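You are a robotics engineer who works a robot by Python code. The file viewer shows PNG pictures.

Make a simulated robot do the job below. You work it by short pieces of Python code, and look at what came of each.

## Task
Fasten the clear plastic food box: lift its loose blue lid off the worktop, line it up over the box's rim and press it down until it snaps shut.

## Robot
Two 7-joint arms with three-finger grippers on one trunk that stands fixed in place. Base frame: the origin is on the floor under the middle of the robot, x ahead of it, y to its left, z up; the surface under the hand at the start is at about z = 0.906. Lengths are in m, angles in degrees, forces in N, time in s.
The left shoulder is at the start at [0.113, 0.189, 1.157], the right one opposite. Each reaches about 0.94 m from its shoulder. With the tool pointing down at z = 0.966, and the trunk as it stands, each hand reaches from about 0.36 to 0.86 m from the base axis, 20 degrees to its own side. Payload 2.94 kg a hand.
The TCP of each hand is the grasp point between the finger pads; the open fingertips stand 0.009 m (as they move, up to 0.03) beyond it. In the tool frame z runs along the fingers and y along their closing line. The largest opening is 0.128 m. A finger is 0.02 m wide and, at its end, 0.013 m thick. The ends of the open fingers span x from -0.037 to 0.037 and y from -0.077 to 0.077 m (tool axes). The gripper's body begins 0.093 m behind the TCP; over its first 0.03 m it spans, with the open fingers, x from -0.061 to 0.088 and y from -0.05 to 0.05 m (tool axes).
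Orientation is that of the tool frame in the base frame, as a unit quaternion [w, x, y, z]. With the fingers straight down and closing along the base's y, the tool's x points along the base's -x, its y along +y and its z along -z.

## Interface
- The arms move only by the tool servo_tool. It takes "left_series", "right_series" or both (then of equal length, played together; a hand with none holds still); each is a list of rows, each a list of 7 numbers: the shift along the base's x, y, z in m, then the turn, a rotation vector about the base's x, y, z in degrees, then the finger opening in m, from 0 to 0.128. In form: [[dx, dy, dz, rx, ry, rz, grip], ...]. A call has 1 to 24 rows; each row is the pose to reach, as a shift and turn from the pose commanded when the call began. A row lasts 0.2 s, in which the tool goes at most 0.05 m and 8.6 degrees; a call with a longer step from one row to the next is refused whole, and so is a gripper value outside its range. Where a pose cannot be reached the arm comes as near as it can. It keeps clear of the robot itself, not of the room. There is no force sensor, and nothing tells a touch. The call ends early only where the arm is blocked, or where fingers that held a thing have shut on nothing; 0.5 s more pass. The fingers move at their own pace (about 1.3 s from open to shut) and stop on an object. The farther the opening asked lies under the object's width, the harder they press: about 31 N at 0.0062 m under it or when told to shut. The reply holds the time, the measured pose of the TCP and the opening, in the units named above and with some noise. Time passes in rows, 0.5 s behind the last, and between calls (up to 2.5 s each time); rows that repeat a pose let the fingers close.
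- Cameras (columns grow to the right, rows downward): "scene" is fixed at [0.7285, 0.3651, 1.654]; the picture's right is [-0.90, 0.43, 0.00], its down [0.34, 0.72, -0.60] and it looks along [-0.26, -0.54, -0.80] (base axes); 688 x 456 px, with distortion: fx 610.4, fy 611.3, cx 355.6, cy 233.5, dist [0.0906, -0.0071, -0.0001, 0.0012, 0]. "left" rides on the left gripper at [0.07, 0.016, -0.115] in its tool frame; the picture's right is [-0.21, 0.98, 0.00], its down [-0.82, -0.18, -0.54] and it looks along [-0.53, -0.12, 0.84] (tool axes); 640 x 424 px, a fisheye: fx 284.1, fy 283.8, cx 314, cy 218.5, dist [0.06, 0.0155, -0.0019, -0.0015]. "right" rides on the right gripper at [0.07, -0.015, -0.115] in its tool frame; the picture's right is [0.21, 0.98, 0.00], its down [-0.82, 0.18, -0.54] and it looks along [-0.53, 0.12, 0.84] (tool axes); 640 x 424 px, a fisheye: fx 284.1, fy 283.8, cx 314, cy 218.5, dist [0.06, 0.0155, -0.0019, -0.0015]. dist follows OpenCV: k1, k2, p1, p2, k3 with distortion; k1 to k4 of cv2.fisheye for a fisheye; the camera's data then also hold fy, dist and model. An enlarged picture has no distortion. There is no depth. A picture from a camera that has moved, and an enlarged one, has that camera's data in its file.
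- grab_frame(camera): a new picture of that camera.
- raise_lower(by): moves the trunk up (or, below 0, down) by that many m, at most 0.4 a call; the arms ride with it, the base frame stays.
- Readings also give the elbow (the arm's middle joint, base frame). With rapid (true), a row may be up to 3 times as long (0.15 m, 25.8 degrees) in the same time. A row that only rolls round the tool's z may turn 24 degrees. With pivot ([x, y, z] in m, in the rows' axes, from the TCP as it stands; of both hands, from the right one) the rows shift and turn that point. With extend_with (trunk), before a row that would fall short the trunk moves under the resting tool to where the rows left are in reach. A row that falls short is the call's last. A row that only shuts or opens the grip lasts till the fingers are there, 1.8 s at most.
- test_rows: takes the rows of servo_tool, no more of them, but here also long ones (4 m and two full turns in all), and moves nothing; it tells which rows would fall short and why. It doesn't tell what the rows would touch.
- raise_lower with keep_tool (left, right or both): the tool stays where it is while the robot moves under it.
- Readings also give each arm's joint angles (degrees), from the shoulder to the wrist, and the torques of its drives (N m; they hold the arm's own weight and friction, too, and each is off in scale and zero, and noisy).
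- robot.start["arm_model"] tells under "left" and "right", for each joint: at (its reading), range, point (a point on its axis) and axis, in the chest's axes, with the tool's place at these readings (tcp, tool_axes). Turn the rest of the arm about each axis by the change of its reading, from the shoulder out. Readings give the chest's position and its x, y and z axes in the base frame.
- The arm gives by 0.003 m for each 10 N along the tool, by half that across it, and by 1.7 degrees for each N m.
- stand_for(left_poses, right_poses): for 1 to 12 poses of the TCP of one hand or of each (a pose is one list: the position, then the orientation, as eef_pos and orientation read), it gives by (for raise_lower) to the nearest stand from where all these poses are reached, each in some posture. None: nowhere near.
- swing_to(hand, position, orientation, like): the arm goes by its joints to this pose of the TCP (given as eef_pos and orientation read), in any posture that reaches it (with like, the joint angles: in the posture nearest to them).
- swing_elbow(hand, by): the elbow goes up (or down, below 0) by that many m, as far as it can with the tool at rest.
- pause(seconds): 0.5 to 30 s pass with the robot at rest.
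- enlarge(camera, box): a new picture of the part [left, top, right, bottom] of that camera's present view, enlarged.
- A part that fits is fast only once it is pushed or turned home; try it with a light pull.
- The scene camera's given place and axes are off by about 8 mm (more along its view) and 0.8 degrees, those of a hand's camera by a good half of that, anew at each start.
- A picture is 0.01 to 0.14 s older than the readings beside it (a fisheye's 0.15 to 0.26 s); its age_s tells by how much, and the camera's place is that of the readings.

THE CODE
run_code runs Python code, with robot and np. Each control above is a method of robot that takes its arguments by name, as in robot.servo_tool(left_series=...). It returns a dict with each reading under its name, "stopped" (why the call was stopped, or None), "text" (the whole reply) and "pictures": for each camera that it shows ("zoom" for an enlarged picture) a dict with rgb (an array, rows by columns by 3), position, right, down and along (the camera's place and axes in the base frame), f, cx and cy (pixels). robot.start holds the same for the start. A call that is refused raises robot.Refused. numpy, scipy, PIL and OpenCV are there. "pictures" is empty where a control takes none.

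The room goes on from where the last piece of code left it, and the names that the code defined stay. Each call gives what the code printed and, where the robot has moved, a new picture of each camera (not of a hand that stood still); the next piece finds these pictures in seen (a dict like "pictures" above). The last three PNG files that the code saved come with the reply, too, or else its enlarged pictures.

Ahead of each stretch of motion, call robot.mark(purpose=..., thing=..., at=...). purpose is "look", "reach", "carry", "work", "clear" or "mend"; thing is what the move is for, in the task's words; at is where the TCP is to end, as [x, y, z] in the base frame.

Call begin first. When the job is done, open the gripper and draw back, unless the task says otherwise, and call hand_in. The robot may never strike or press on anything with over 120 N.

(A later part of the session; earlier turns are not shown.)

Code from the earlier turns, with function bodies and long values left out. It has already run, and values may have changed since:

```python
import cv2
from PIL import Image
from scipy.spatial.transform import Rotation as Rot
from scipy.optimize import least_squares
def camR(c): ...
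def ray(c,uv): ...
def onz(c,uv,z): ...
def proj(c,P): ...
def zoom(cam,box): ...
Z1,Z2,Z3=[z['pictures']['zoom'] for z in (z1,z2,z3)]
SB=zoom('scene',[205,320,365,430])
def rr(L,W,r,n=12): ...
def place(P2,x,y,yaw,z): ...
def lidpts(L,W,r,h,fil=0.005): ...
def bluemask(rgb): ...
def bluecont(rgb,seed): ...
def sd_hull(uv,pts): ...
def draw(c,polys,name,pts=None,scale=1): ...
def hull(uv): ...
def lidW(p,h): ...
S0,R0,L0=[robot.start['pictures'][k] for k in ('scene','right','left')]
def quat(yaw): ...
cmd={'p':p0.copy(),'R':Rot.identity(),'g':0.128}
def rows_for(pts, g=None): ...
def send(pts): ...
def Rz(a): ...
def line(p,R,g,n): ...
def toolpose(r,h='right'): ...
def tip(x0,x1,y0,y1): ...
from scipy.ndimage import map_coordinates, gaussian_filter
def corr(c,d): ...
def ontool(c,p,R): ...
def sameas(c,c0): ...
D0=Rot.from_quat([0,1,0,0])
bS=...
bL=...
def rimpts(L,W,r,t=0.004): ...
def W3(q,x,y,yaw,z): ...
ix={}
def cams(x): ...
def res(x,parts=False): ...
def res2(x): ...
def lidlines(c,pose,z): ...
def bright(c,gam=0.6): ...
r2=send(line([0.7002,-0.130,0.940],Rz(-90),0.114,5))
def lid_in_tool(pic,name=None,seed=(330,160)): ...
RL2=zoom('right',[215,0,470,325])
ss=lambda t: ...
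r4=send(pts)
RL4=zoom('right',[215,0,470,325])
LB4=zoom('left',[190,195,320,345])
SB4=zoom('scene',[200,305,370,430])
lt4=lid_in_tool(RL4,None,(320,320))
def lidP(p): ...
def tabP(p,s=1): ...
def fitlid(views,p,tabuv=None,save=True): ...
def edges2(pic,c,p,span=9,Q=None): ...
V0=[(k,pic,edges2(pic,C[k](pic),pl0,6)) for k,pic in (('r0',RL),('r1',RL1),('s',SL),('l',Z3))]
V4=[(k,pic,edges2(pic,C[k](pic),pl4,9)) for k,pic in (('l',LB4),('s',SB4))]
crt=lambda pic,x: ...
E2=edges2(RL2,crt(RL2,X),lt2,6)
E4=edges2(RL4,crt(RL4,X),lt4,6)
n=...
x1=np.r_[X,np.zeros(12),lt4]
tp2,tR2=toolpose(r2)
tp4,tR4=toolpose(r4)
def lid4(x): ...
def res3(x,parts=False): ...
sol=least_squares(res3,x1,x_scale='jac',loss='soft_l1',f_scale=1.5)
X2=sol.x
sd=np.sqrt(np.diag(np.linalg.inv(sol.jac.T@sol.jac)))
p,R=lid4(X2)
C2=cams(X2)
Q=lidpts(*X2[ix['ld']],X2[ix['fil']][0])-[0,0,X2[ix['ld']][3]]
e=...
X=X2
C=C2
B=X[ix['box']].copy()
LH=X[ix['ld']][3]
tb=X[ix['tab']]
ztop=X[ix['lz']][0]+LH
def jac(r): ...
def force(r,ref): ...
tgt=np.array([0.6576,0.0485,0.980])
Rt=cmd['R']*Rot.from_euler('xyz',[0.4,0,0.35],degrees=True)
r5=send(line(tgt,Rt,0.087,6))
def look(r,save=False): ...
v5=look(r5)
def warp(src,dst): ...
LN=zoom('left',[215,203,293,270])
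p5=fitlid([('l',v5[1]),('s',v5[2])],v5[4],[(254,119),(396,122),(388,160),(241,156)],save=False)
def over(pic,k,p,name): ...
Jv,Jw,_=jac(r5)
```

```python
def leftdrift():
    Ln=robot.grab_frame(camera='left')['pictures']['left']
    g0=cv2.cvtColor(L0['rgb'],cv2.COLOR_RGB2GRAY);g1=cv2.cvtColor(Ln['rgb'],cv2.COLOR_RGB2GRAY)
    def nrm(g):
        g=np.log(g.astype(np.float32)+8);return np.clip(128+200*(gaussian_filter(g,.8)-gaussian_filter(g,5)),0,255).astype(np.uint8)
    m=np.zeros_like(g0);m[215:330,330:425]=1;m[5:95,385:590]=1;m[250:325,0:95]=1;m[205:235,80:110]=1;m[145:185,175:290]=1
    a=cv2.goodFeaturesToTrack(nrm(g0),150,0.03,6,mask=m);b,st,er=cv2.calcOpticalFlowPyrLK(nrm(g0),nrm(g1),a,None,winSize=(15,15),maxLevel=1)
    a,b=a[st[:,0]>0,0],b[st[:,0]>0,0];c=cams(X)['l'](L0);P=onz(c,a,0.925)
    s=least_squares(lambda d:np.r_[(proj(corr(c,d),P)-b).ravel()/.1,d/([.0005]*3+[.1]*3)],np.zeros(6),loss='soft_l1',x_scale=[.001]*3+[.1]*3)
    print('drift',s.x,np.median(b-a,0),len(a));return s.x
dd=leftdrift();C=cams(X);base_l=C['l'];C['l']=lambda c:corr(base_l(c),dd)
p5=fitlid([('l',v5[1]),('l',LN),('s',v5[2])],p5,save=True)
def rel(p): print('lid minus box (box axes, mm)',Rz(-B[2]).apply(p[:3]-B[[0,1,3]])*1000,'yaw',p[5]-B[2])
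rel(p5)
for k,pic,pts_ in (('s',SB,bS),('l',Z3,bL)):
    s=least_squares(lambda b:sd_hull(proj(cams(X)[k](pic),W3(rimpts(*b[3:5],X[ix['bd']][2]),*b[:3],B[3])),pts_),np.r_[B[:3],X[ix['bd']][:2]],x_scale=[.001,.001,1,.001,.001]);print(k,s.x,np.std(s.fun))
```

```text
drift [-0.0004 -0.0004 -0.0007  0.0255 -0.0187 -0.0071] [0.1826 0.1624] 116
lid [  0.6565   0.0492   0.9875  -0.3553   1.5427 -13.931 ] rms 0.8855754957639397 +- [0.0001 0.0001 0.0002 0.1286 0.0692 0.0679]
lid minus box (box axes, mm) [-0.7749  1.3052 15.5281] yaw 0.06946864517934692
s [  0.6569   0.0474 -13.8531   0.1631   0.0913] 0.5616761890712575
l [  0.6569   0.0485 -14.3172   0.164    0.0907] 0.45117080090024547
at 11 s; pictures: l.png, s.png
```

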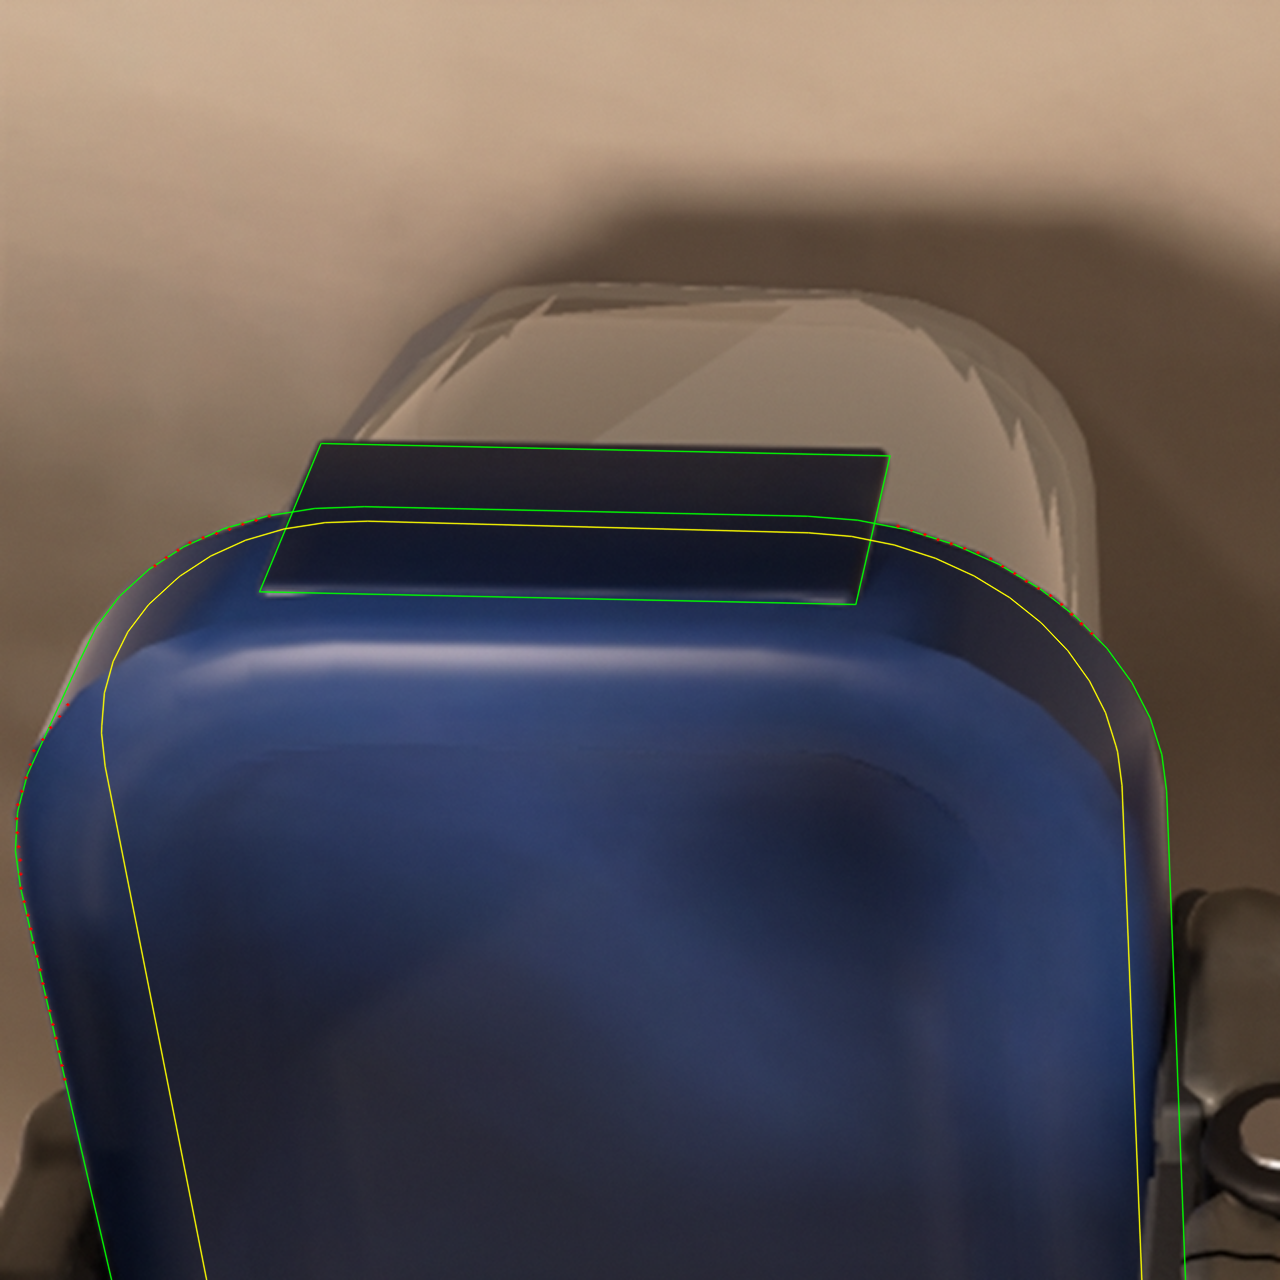

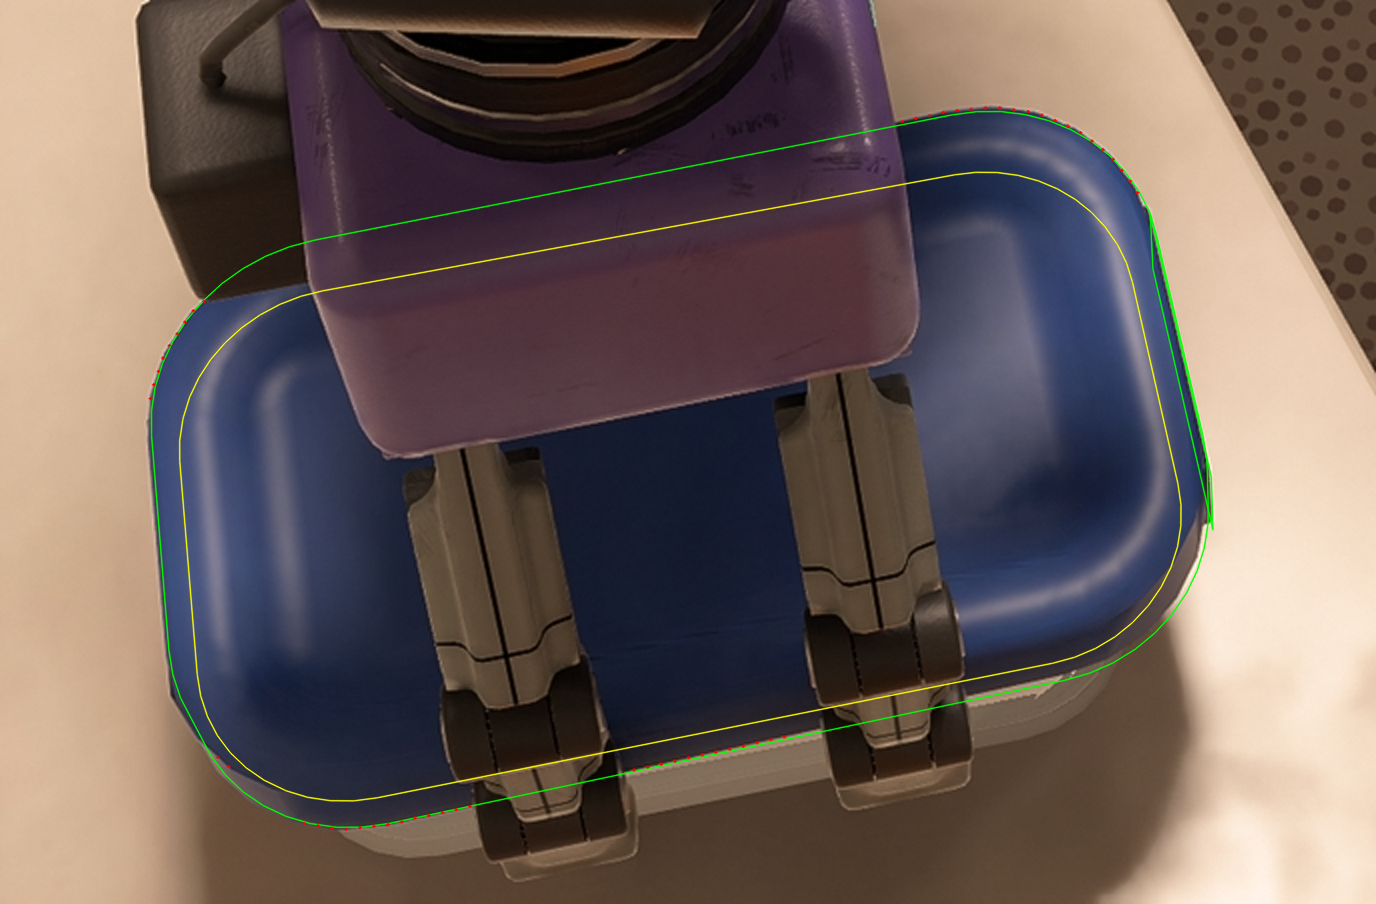

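```python
xy=cmd['p'][:2]+Rz(B[2]).apply([-0.0001,-0.0011,0])[:2]
robot.mark(purpose='work',thing='blue lid',at=[*map(float,xy),0.979])
r6=send([(np.r_[(xy+cmd['p'][:2])/2,0.987],cmd['R'],0.087)]+[(np.r_[xy,z],cmd['R'],0.087) for z in (0.989,0.987,0.983,0.979)])
print('F',force(r6,r4))
dd=leftdrift();v6=look(r6);rel(v6[4])
```

```text
t 12.1 stop None cmd [0.6572 0.0475 0.979 ] pos [0.6571, 0.0469, 0.985] rpy [  1.4501   0.4122 -14.2448] grip 0.0973
  q [117.9, 38.0, -64.3, 74.4, -91.5, 98.9, -103.6] tau [22.3, 5.86, 6.2, 0.0, -0.4, 0.5, -0.23] left [0.4506, 0.1866, 1.1678]
F [ 2.3809 -0.5664 12.0278]
drift [-0.0003 -0.0003 -0.0006  0.0315 -0.0003 -0.004 ] [0.1847 0.0997] 115
lid top centre rel. TCP [ 0.0007 -0.     -0.0006 -0.9269  2.4818  0.1676] rms 0.9025654007157826
lid [  0.6571   0.0499   0.9891   2.9492   0.7948 -13.0388] rms 0.9346512338868468 +- [0.0002 0.0003 0.0007 0.2425 0.3924 0.2004]
lid minus box (box axes, mm) [-0.3544  2.2018 17.0757] yaw 0.9616580530118934
at 12 s; pictures: scene, 052_zoom.png, 053_zoom.png, 054_zoom.png
```

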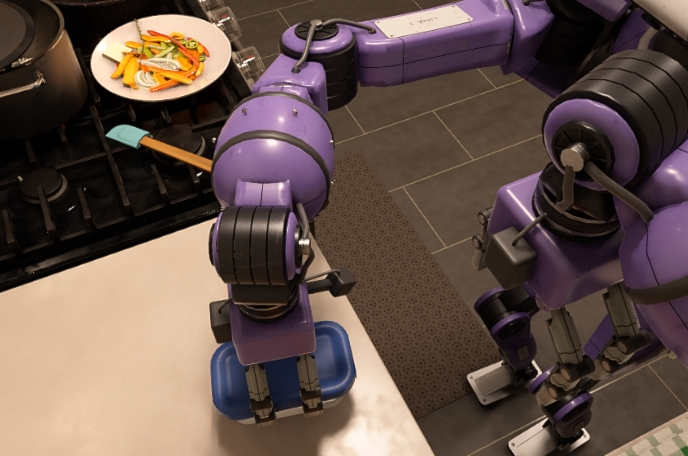

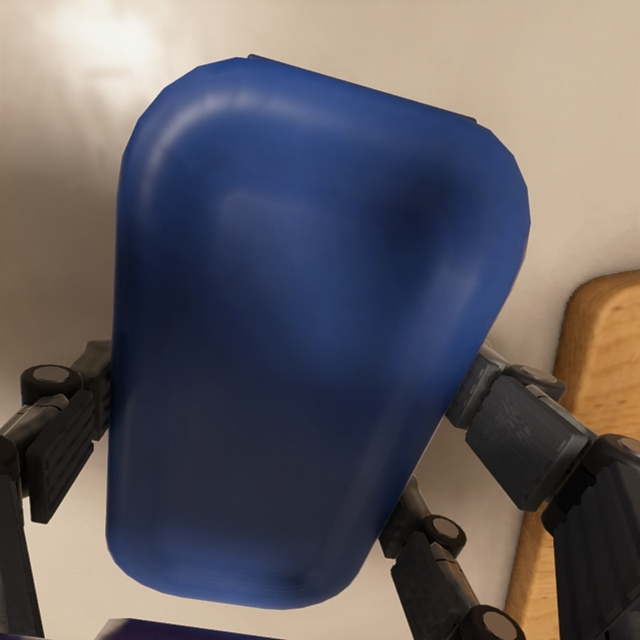

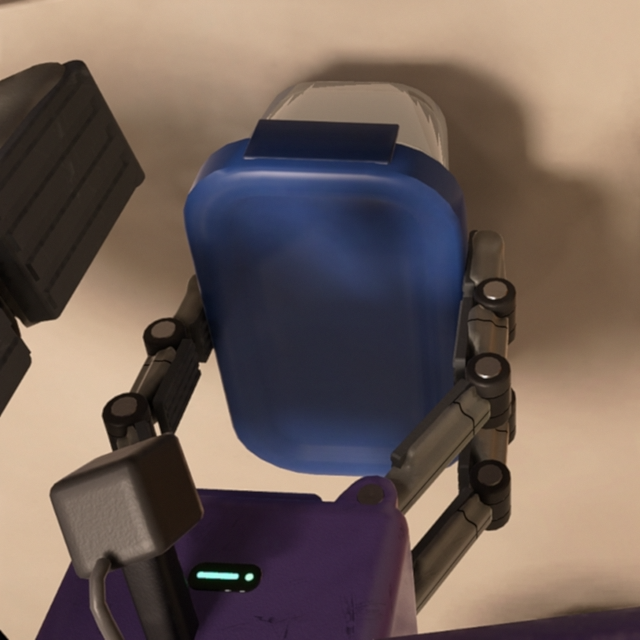

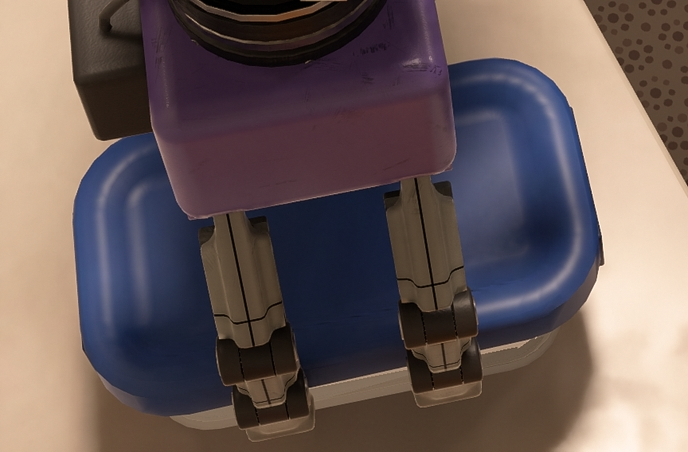

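```python
LN6=zoom('left',[215,203,293,270]);SN6=zoom('scene',[270,360,365,423]);SM6=zoom('scene',[200,370,295,433])
p6=fitlid([('l',v6[1]),('l',LN6),('s',v6[2])],np.array([.6578,.048,.9865,1,2.9,-14.2]),[(258,120),(399,124),(391,164),(245,158)],save=False);rel(p6)
over(LN6,'l',p6,'a.png');over(v6[2],'s',p6,'b.png')
Image.fromarray(np.vstack([np.hstack([warp(SB,SM6),warp(SB,SN6)]),np.hstack([SM6['rgb'],SN6['rgb']])])).save('c.png')
print(r5['text']);print(r6['text'])
```

```text
lid [  0.6576   0.0487   0.9855   1.3441   3.0825 -14.4422] rms 1.2224504067938555 +- [0.0001 0.0001 0.0002 0.1477 0.076  0.0805]
lid minus box (box axes, mm) [ 0.4586  1.1137 13.4965] yaw -0.441748434255695
time_s: 10.8
left_eef_pos: [0.4505, 0.1864, 1.1678]
left_orientation: [0.0, 0.0, 1.0, 0.0]
left_grip_width: 0.1282
left_joint angles: [119.6, 81.6, -44.2, 116.9, 119.4, -115.3, 72.9]
left_joint torques: [12.08, 2.44, 12.0, -3.3, 0.0, -0.19, -0.02]
left_elbow: [0.3358, 0.4653, 1.2499]
right_eef_pos: [0.6559, 0.0479, 0.986]
right_orientation: [-0.006, 0.12, 0.993, -0.001]
right_grip_width: 0.0973
right_joint angles: [118.6, 36.9, -64.9, 72.8, -91.5, 100.3, -104.3]
right_joint torques: [24.3, 5.49, 7.23, 0.09, -0.54, -1.02, 0.06]
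right_elbow: [0.478, -0.2295, 1.1658]
right joints allow a turn about the tool's z of: [280.0, -60.0]
trunk travel left (down, up): [-0.357, 0.19]
chest position: [0.0635, -0.0004, 1.1494]
chest axes: [[0.8514, 0.0001, -0.5246], [0.0, 1.0, 0.0003], [0.5246, -0.0002, 0.8514]]
time_s: 12.1
left_eef_pos: [0.4506, 0.1866, 1.1678]
left_orientation: [0.0, 0.0, 1.0, 0.0]
left_grip_width: 0.1282
left_joint angles: [119.6, 81.6, -44.2, 116.8, 119.4, -115.3, 72.9]
left_joint torques: [11.43, 2.9, 12.24, -3.11, 0.0, -0.14, -0.06]
left_elbow: [0.3358, 0.4653, 1.2499]
right_eef_pos: [0.6571, 0.0469, 0.985]
right_orientation: [-0.002, 0.124, 0.992, 0.013]
right_grip_width: 0.0973
right_joint angles: [117.9, 38.0, -64.3, 74.4, -91.5, 98.9, -103.6]
right_joint torques: [22.3, 5.86, 6.2, 0.0, -0.4, 0.5, -0.23]
right_elbow: [0.4739, -0.2352, 1.1623]
right joints allow a turn about the tool's z of: [280.0, -60.0]
trunk travel left (down, up): [-0.357, 0.19]
chest position: [0.0636, -0.0002, 1.1494]
chest axes: [[0.8514, 0.0, -0.5246], [0.0, 1.0, 0.0001], [0.5246, -0.0001, 0.8514]]
at 12 s; pictures: a.png, b.png, c.png
```

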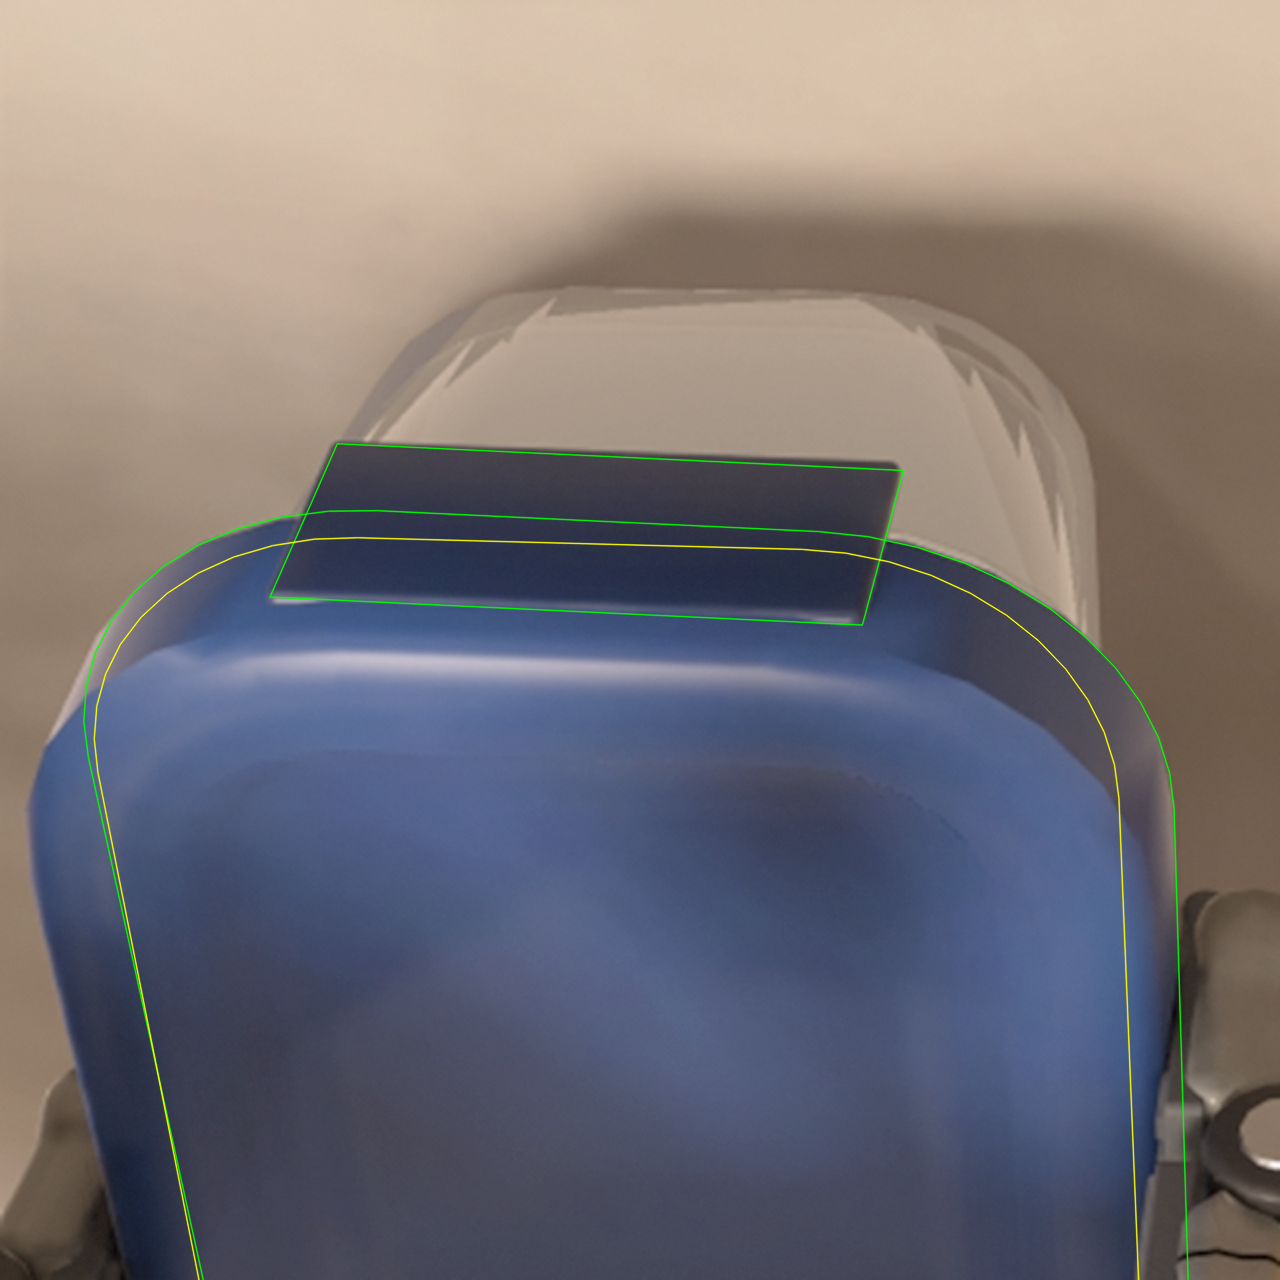

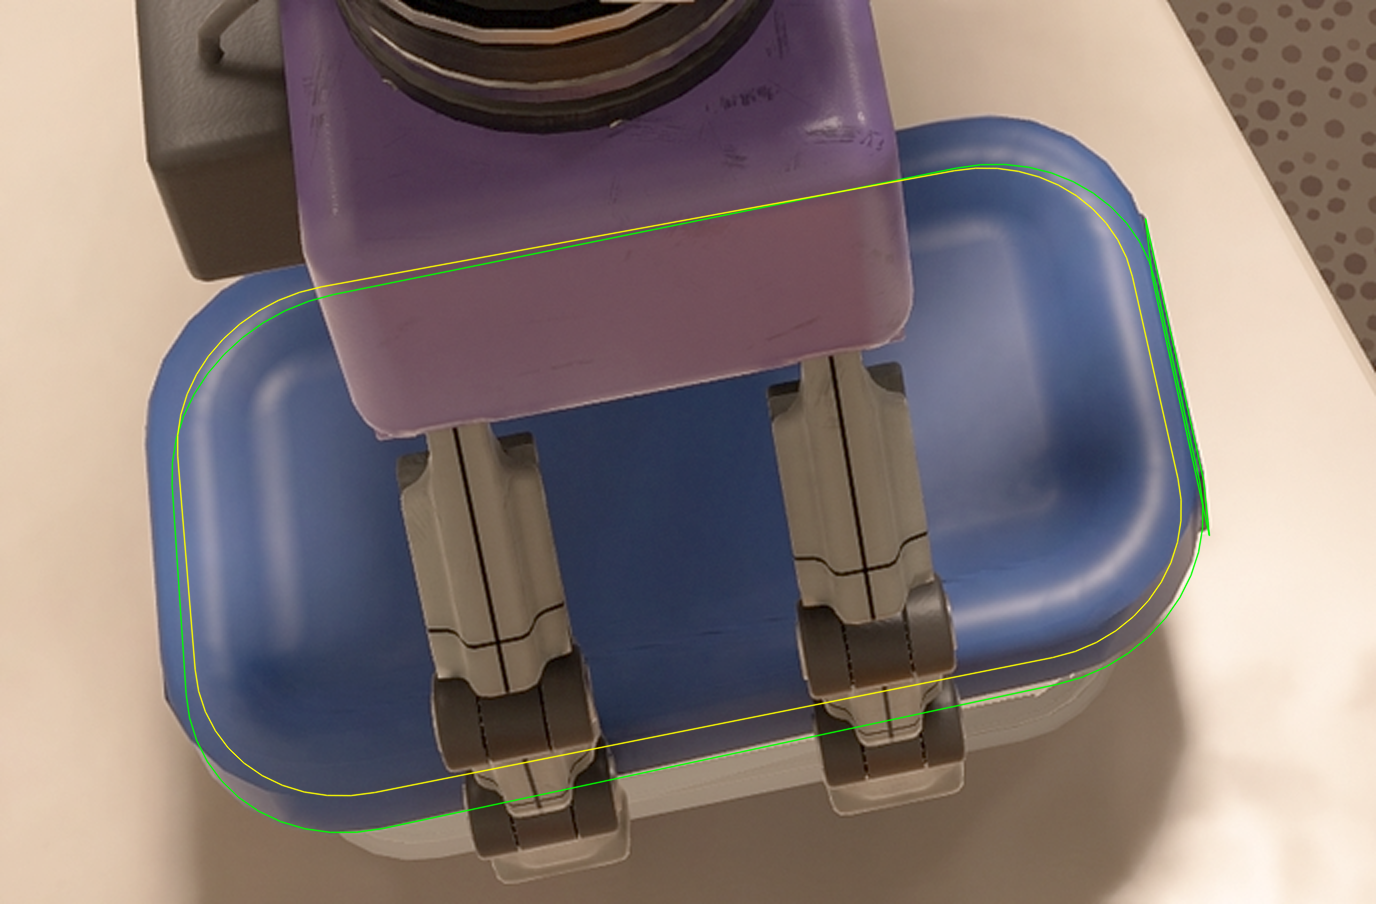

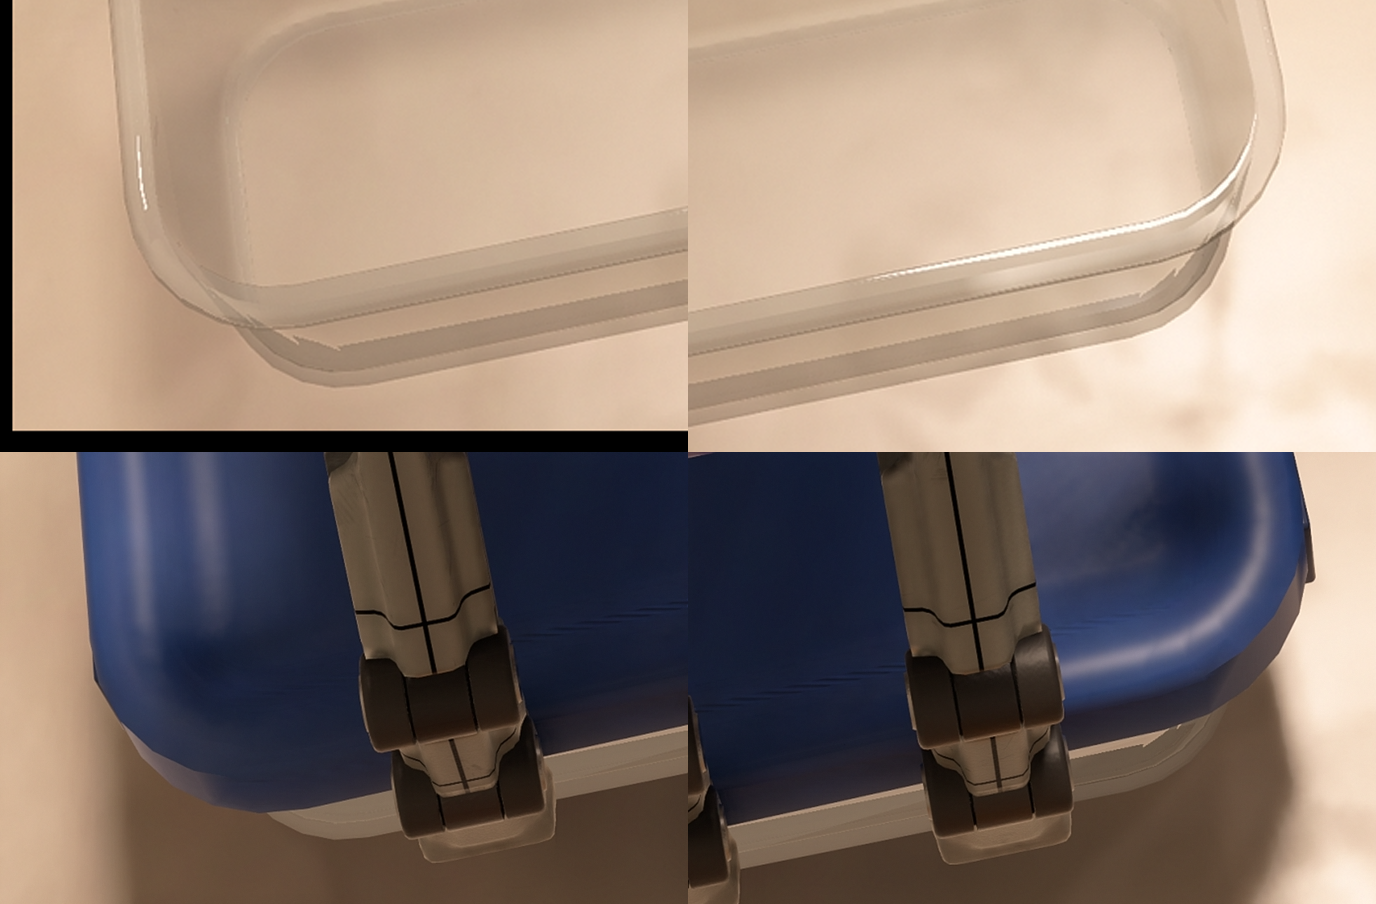

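```python
xy0=cmd['p'][:2].copy();xy=xy0+Rz(B[2]).apply([-0.0024,0.0002,0])[:2];Rb=cmd['R']
Ry=lambda a:Rot.from_euler('y',a,degrees=True)
robot.mark(purpose='mend',thing='blue lid',at=[*map(float,xy),0.982])
r7=send([(np.r_[xy0,0.9868],Rb,0.087),(np.r_[xy,0.9868],Rb,0.087),(np.r_[xy,0.9858],Rb*Ry(-0.6),0.087),(np.r_[xy,0.984],Rb*Ry(-1.6),0.087),(np.r_[xy,0.982],Rb*Ry(-2.6),0.087)])
print('F',force(r7,r4))
def look(r,save=False):
    global dd
    dd=leftdrift()
    a=zoom('right',[215,0,470,325]);n_=zoom('left',[215,203,293,270]);b=zoom('left',[190,195,320,345]);c=zoom('scene',[200,305,370,430])
    lt=lid_in_tool(a,None,(320,320));tp_,tR_=toolpose(r)
    e=(tR_*D0.inv()*Rot.from_euler('xyz',lt[3:]+[.7,0,0],degrees=True)).as_euler('xyz',degrees=True)
    p=fitlid([('l',b),('l',n_),('s',c)],np.r_[tp_+[0.0005,0.0012,0.001],e],save=save);rel(p);print('by hand',e)
    return a,b,c,lt,p,n_
v7=look(r7)
```

```text
t 13.5 stop None cmd [0.655  0.0482 0.982 ] pos [0.655, 0.0491, 0.9823] rpy [  0.5497  -2.5888 -14.0349] grip 0.0973
  q [118.1, 38.4, -65.3, 77.3, -93.6, 98.5, -101.5] tau [29.83, 8.19, 10.12, -1.04, -0.4, 0.14, -0.21] left [0.451, 0.1868, 1.1677]
F [-0.5043 -0.5012 -0.0772]
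drift [-0.0002 -0.     -0.0002  0.0111  0.0044 -0.0002] [0.1047 0.0056] 115
lid top centre rel. TCP [ 0.0007 -0.0001 -0.0006 -0.7016  2.6917  0.1119] rms 0.8866004466709237
lid [  0.6553   0.0488   0.9828   0.4808   1.1534 -14.3231] rms 0.6820764384674581 +- [0.0001 0.0001 0.0002 0.1267 0.1021 0.0752]
lid minus box (box axes, mm) [-1.8518  0.666  10.7816] yaw -0.3225998542160404
by hand [  0.5425   0.1017 -13.8974]
at 14 s; pictures: scene, 062_zoom.png, 063_zoom.png, 064_zoom.png
```

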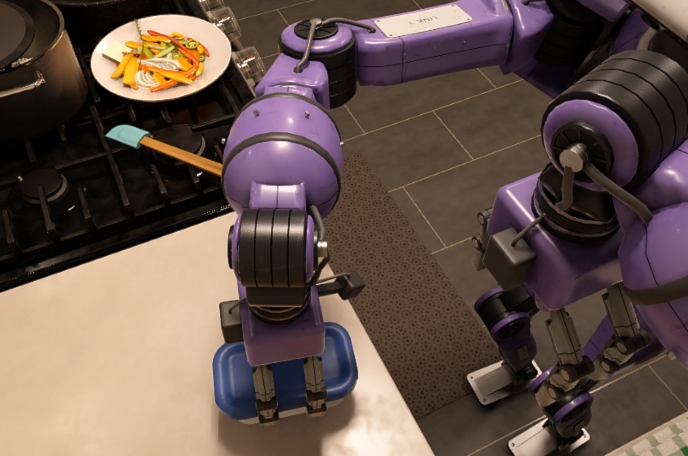

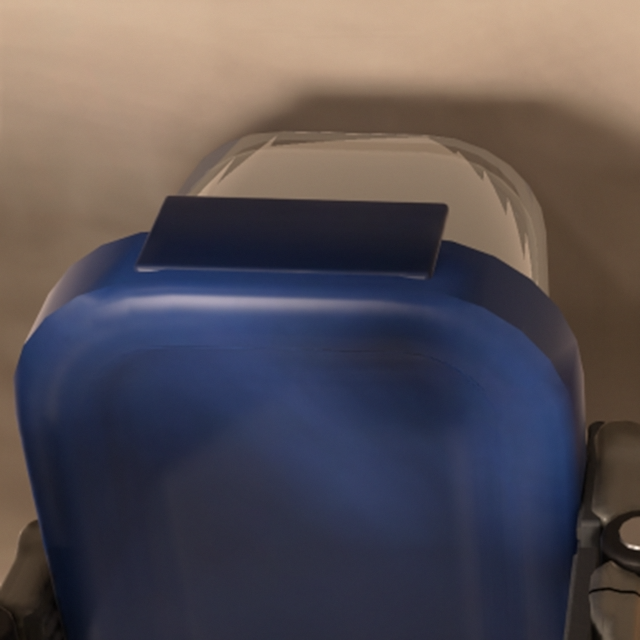

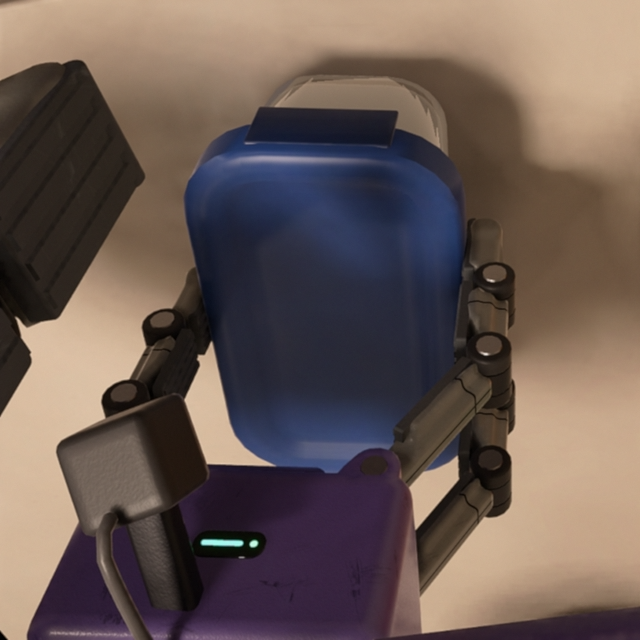

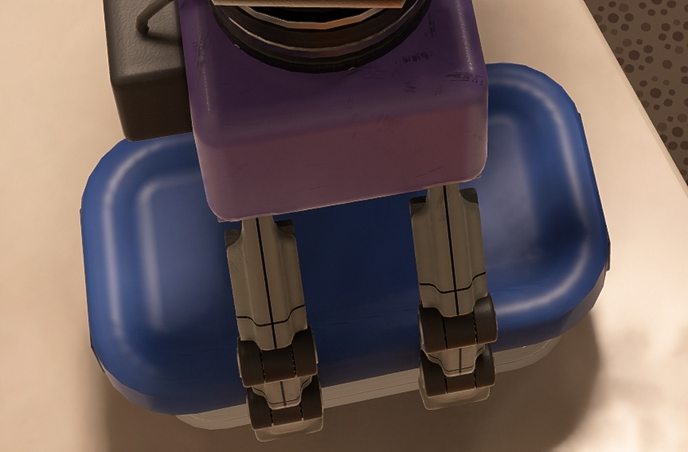

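```python
Rp=Rb*Ry(-2.8)*Rot.from_euler('x',-0.3,degrees=True)
robot.mark(purpose='work',thing='blue lid',at=[*map(float,xy),0.967])
r8=send([(np.r_[xy,z],Rp,0.087) for z in (0.979,0.976,0.973,0.970,0.967)])
print('F',force(r8,r7))
v8=look(r8)
```

```text
t 14.7 stop None cmd [0.655  0.0482 0.967 ] pos [0.6541, 0.0484, 0.9796] rpy [  0.4751  -2.9448 -13.9209] grip 0.0973
  q [117.8, 38.3, -65.5, 77.4, -94.1, 98.1, -101.5] tau [16.56, 3.72, 2.47, -1.22, -0.38, -0.18, -0.17] left [0.4481, 0.1861, 1.1686]
F [-1.0927 -2.7844 23.9194]
drift [-0.0002 -0.0007 -0.0009  0.0299 -0.0019  0.0022] [0.2563 0.2581] 115
lid top centre rel. TCP [ 0.0007 -0.0001 -0.0005 -0.7026  2.7006  0.1069] rms 0.8617316407991003
lid [  0.6546   0.0488   0.9795   0.5139   0.3723 -14.513 ] rms 1.2454923749375522 +- [0.0001 0.0001 0.0002 0.1514 0.132  0.0807]
lid minus box (box axes, mm) [-2.4792  0.4599  7.531 ] yaw -0.5125016953253603
by hand [  0.4664  -0.2452 -13.7917]
at 15 s; pictures: scene, 069_zoom.png, 070_zoom.png, 071_zoom.png
```

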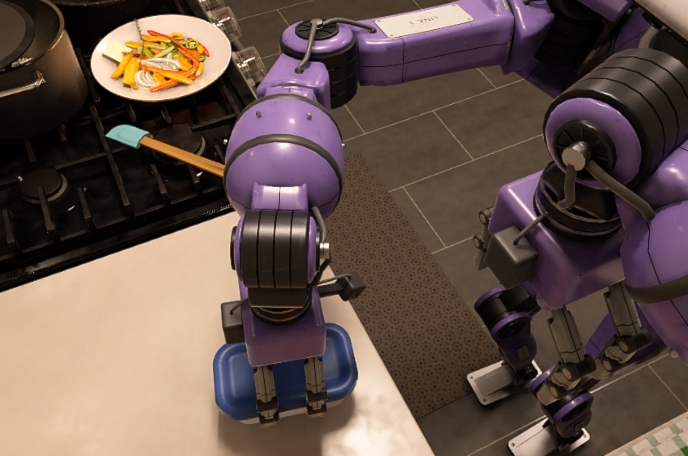

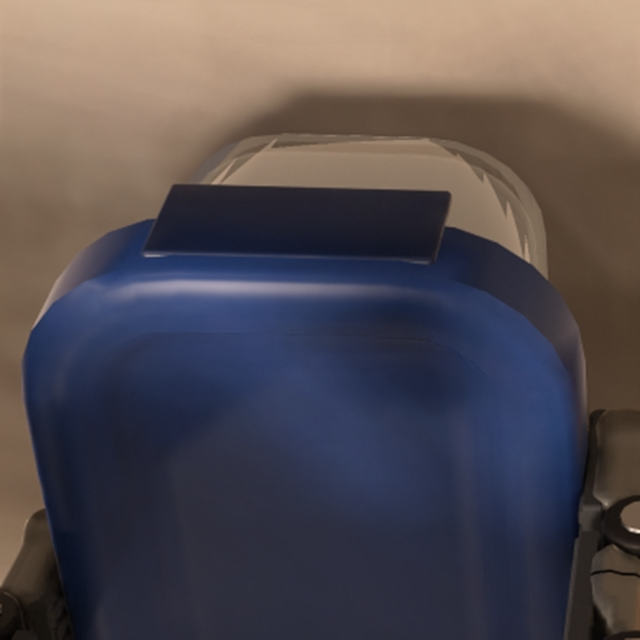

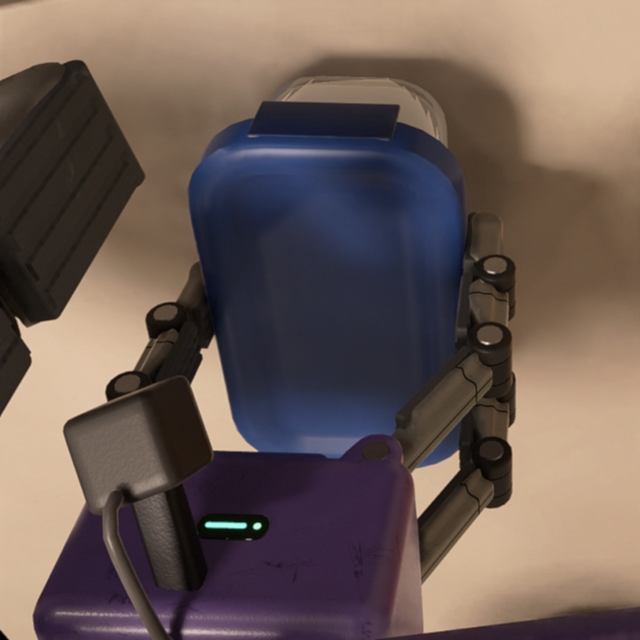

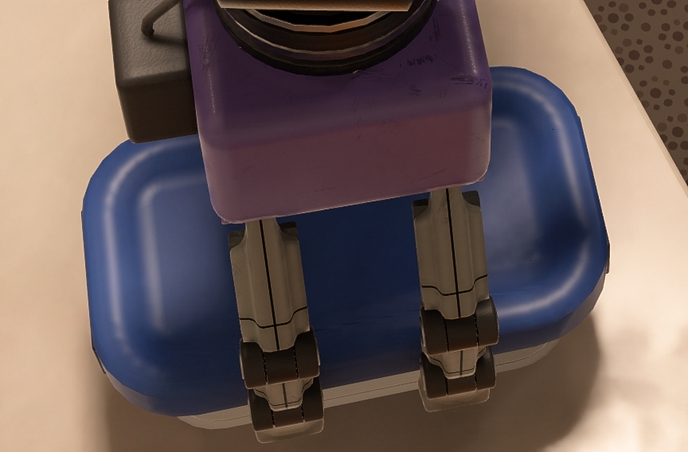

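```python
robot.mark(purpose='work',thing='blue lid',at=[*map(float,xy),0.957])
r9=send([(np.r_[xy,z],Rp,0.087) for z in (0.9635,0.960,0.957)])
print('F',force(r9,r7))
v9=look(r9)
```

```text
t 15.6 stop None cmd [0.655  0.0482 0.957 ] pos [0.6551, 0.0481, 0.9709] rpy [  0.7447  -3.2582 -13.9299] grip 0.097
  q [117.0, 38.4, -65.8, 78.0, -94.8, 97.0, -101.3] tau [15.22, 4.41, 1.46, -2.08, -0.16, 0.52, -0.23] left [0.4479, 0.1862, 1.1688]
F [-0.8632 -0.7622 25.6512]
drift [-0.0002 -0.0008 -0.001   0.015  -0.0035  0.0137] [0.3    0.3537] 117
lid top centre rel. TCP [ 0.0012 -0.      0.0081 -1.1675  3.1039  0.0229] rms 0.9215483490234655
lid [  0.655    0.049    0.9795   1.3641   0.9455 -14.5234] rms 1.2408527022138298 +- [0.0001 0.0001 0.0002 0.286  0.1967 0.0824]
lid minus box (box axes, mm) [-2.2027  0.7676  7.5723] yaw -0.5228757560098014
by hand [  0.2747  -0.1548 -13.8667]
at 16 s; pictures: scene, right, 076_zoom.png, 077_zoom.png, 078_zoom.png
```

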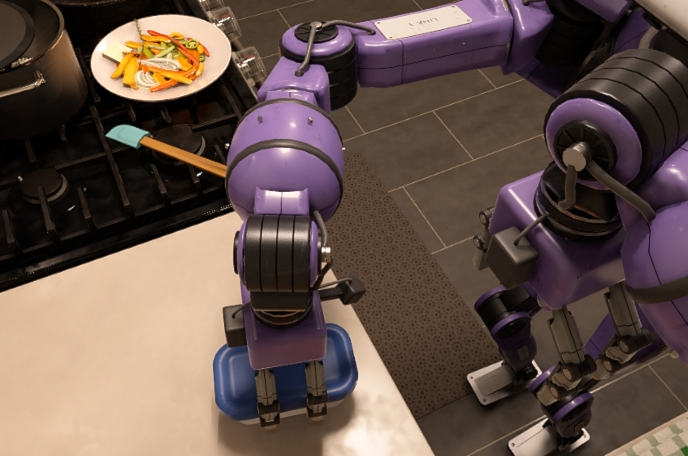

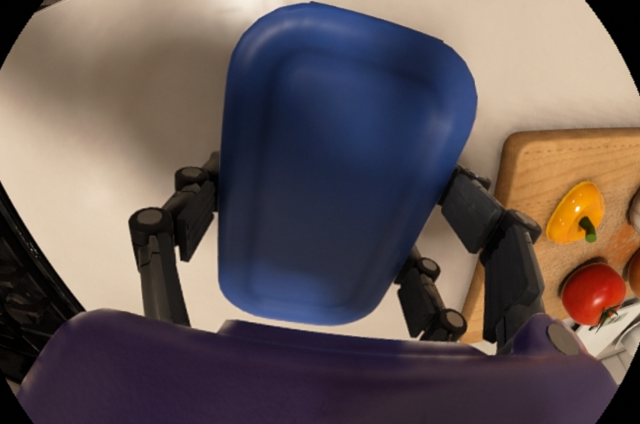

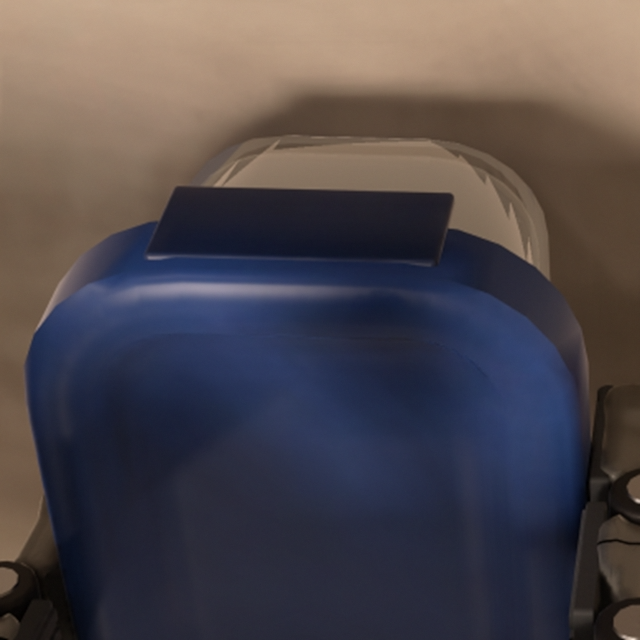

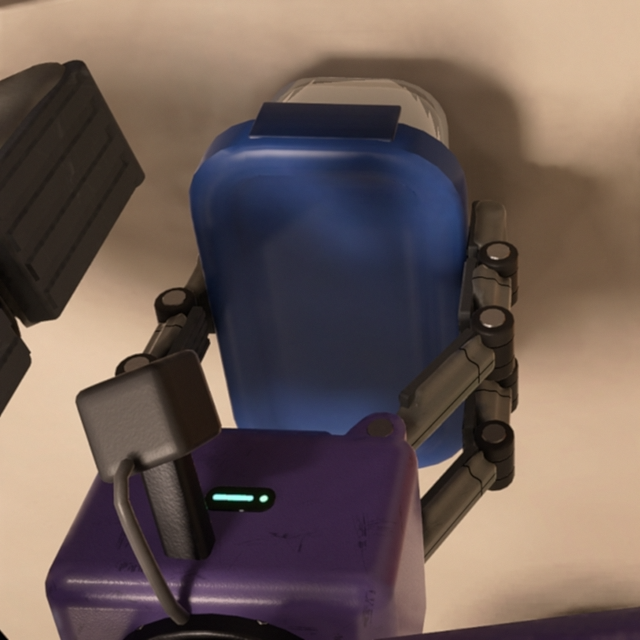

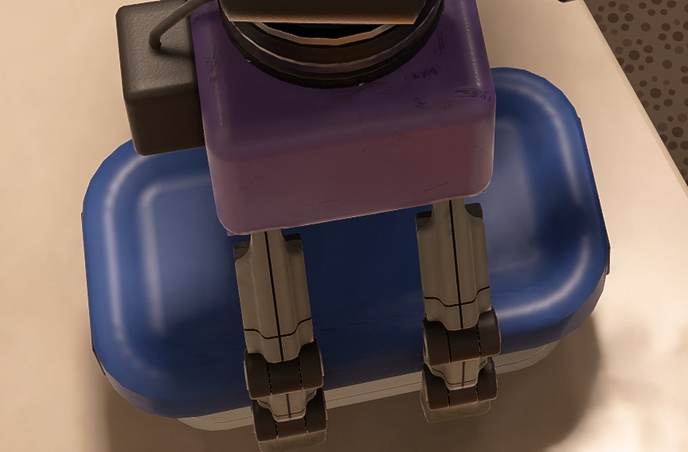

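```python
robot.mark(purpose='work',thing='blue lid',at=[*map(float,xy),0.977])
r10=send([(np.r_[xy,z],Rp,0.087) for z in (0.965,0.972,0.977)])
print('F',force(r10,r7))
v10=look(r10)
```

```text
t 16.6 stop None cmd [0.655  0.0482 0.977 ] pos [0.6558, 0.0473, 0.9763] rpy [  0.2056  -2.6313 -13.9134] grip 0.097
  q [117.7, 38.4, -65.6, 77.6, -94.0, 98.2, -101.5] tau [30.6, 7.92, 10.16, 0.1, -0.66, 0.01, -0.09] left [0.4513, 0.1863, 1.1665]
F [ 1.3811 -0.3254 -1.2034]
drift [-0.0002 -0.     -0.0002  0.0331 -0.0169 -0.0067] [ 0.0285 -0.0688] 116
lid top centre rel. TCP [ 0.0012 -0.0001  0.0083 -0.9147  3.072   0.0207] rms 0.9468278865730723
lid [  0.6555   0.0467   0.9848  -0.4606   0.7552 -15.1588] rms 1.1882890149119272 +- [0.0001 0.0001 0.0002 0.1545 0.1267 0.1264]
lid minus box (box axes, mm) [-1.1367 -1.3118 12.8077] yaw -1.158300496162692
by hand [ -0.0103   0.4405 -13.8817]
at 17 s; pictures: scene, right, 083_zoom.png, 084_zoom.png, 085_zoom.png
```

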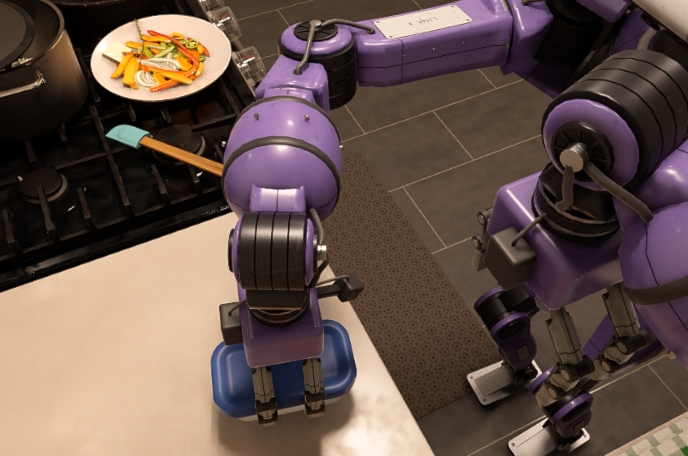

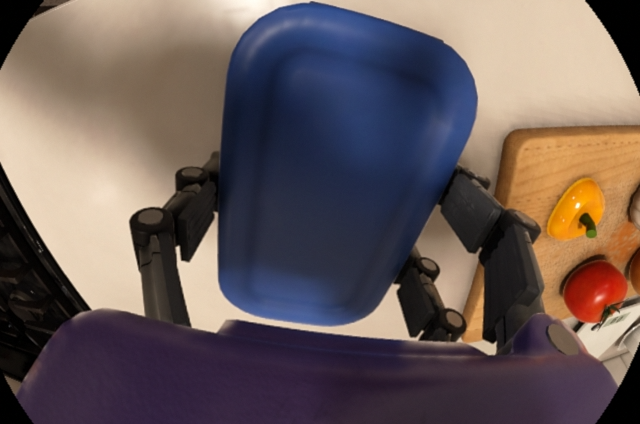

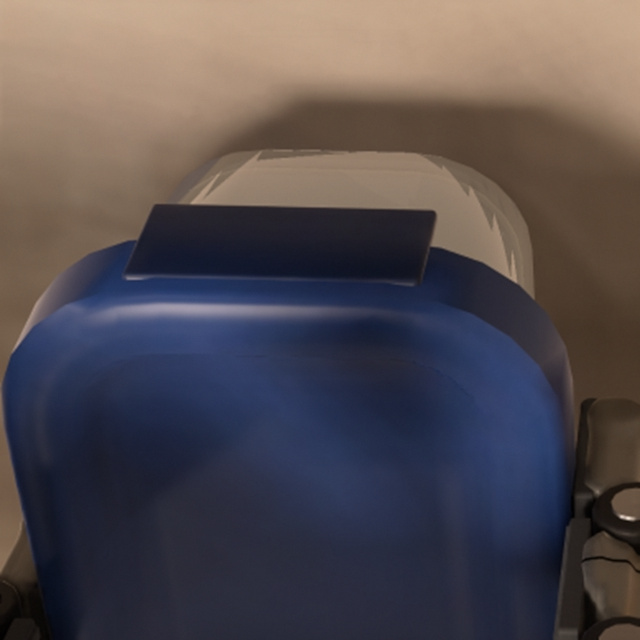

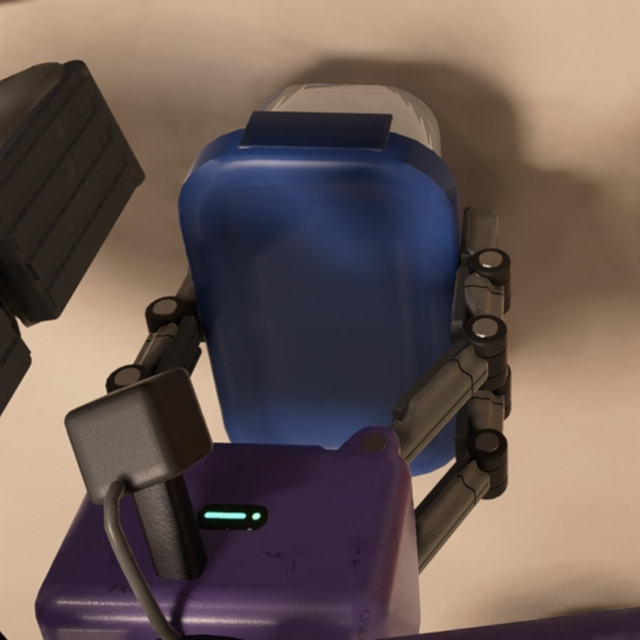

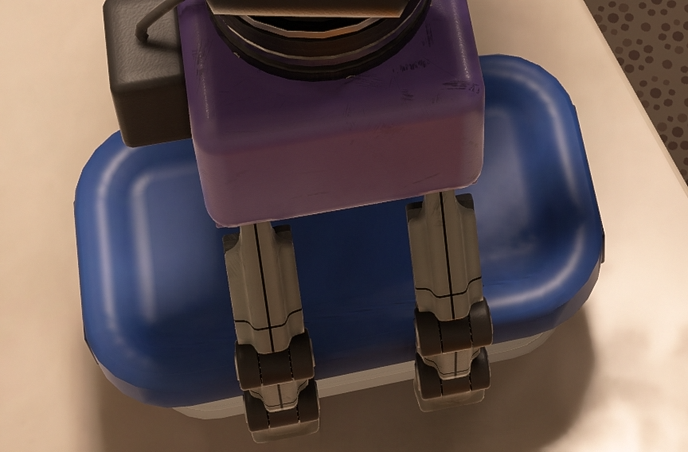

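```python
robot.mark(purpose='work',thing='blue lid',at=[*map(float,xy),0.9705])
r11=send([(np.r_[xy,0.973],Rp,0.087),(np.r_[xy,0.9705],Rp,0.087),(np.r_[xy,0.9705],Rp,0.112)])
Rv=Rz(-14)
robot.mark(purpose='reach',thing='blue lid',at=[*map(float,xy),1.018])
r12=send([(np.r_[xy,0.988],Rv*Ry(-2.2),0.112),(np.r_[xy,1.011],Rv*Ry(-1.2),0.112),(np.r_[xy,1.020],Rv*Ry(-.4),0.034),(np.r_[xy,1.022],Rv,0.034),(np.r_[xy,1.0205],Rv,0.034),(np.r_[xy,1.018],Rv,0.034)])
dd=leftdrift();a12=zoom('left',[215,203,293,270]);b12=zoom('left',[190,195,320,345]);c12=zoom('scene',[200,305,370,430])
p12=fitlid([('l',b12),('l',a12),('s',c12)],np.array([.655,.048,.9795,0,0,-14.2]),save=False);rel(p12)
```

```text
t 17.7 stop None cmd [0.655  0.0482 0.9705] pos [0.6548, 0.0479, 0.9706] rpy [  0.2082  -2.6308 -14.0273] grip 0.1121
  q [117.3, 38.2, -65.8, 77.7, -94.4, 97.7, -101.4] tau [29.2, 7.07, 10.31, -1.45, -0.36, 0.16, -0.36] left [0.4513, 0.1861, 1.1662]
t 19.2 stop None cmd [0.655  0.0482 1.018 ] pos [0.6559, 0.0484, 1.0184] rpy [  0.2274   0.0277 -13.8948] grip 0.0337
  q [118.7, 36.5, -59.9, 72.9, -93.4, 104.5, -103.9] tau [30.28, 8.28, 9.52, -0.16, -0.47, 0.05, -0.17] left [0.4513, 0.1862, 1.1662]
drift [ 0.     -0.     -0.      0.0194 -0.0044  0.003 ] [-0.0005 -0.0489] 116
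lid [  0.6555   0.048    0.9793   0.8139   0.1565 -14.3905] rms 1.204924325727371 +- [0.0001 0.0001 0.0002 0.1456 0.0927 0.0658]
lid minus box (box axes, mm) [-1.3991 -0.039   7.3061] yaw -0.39004705982560495
at 19 s; pictures: scene, right, 090_zoom.png, 091_zoom.png, 092_zoom.png
```

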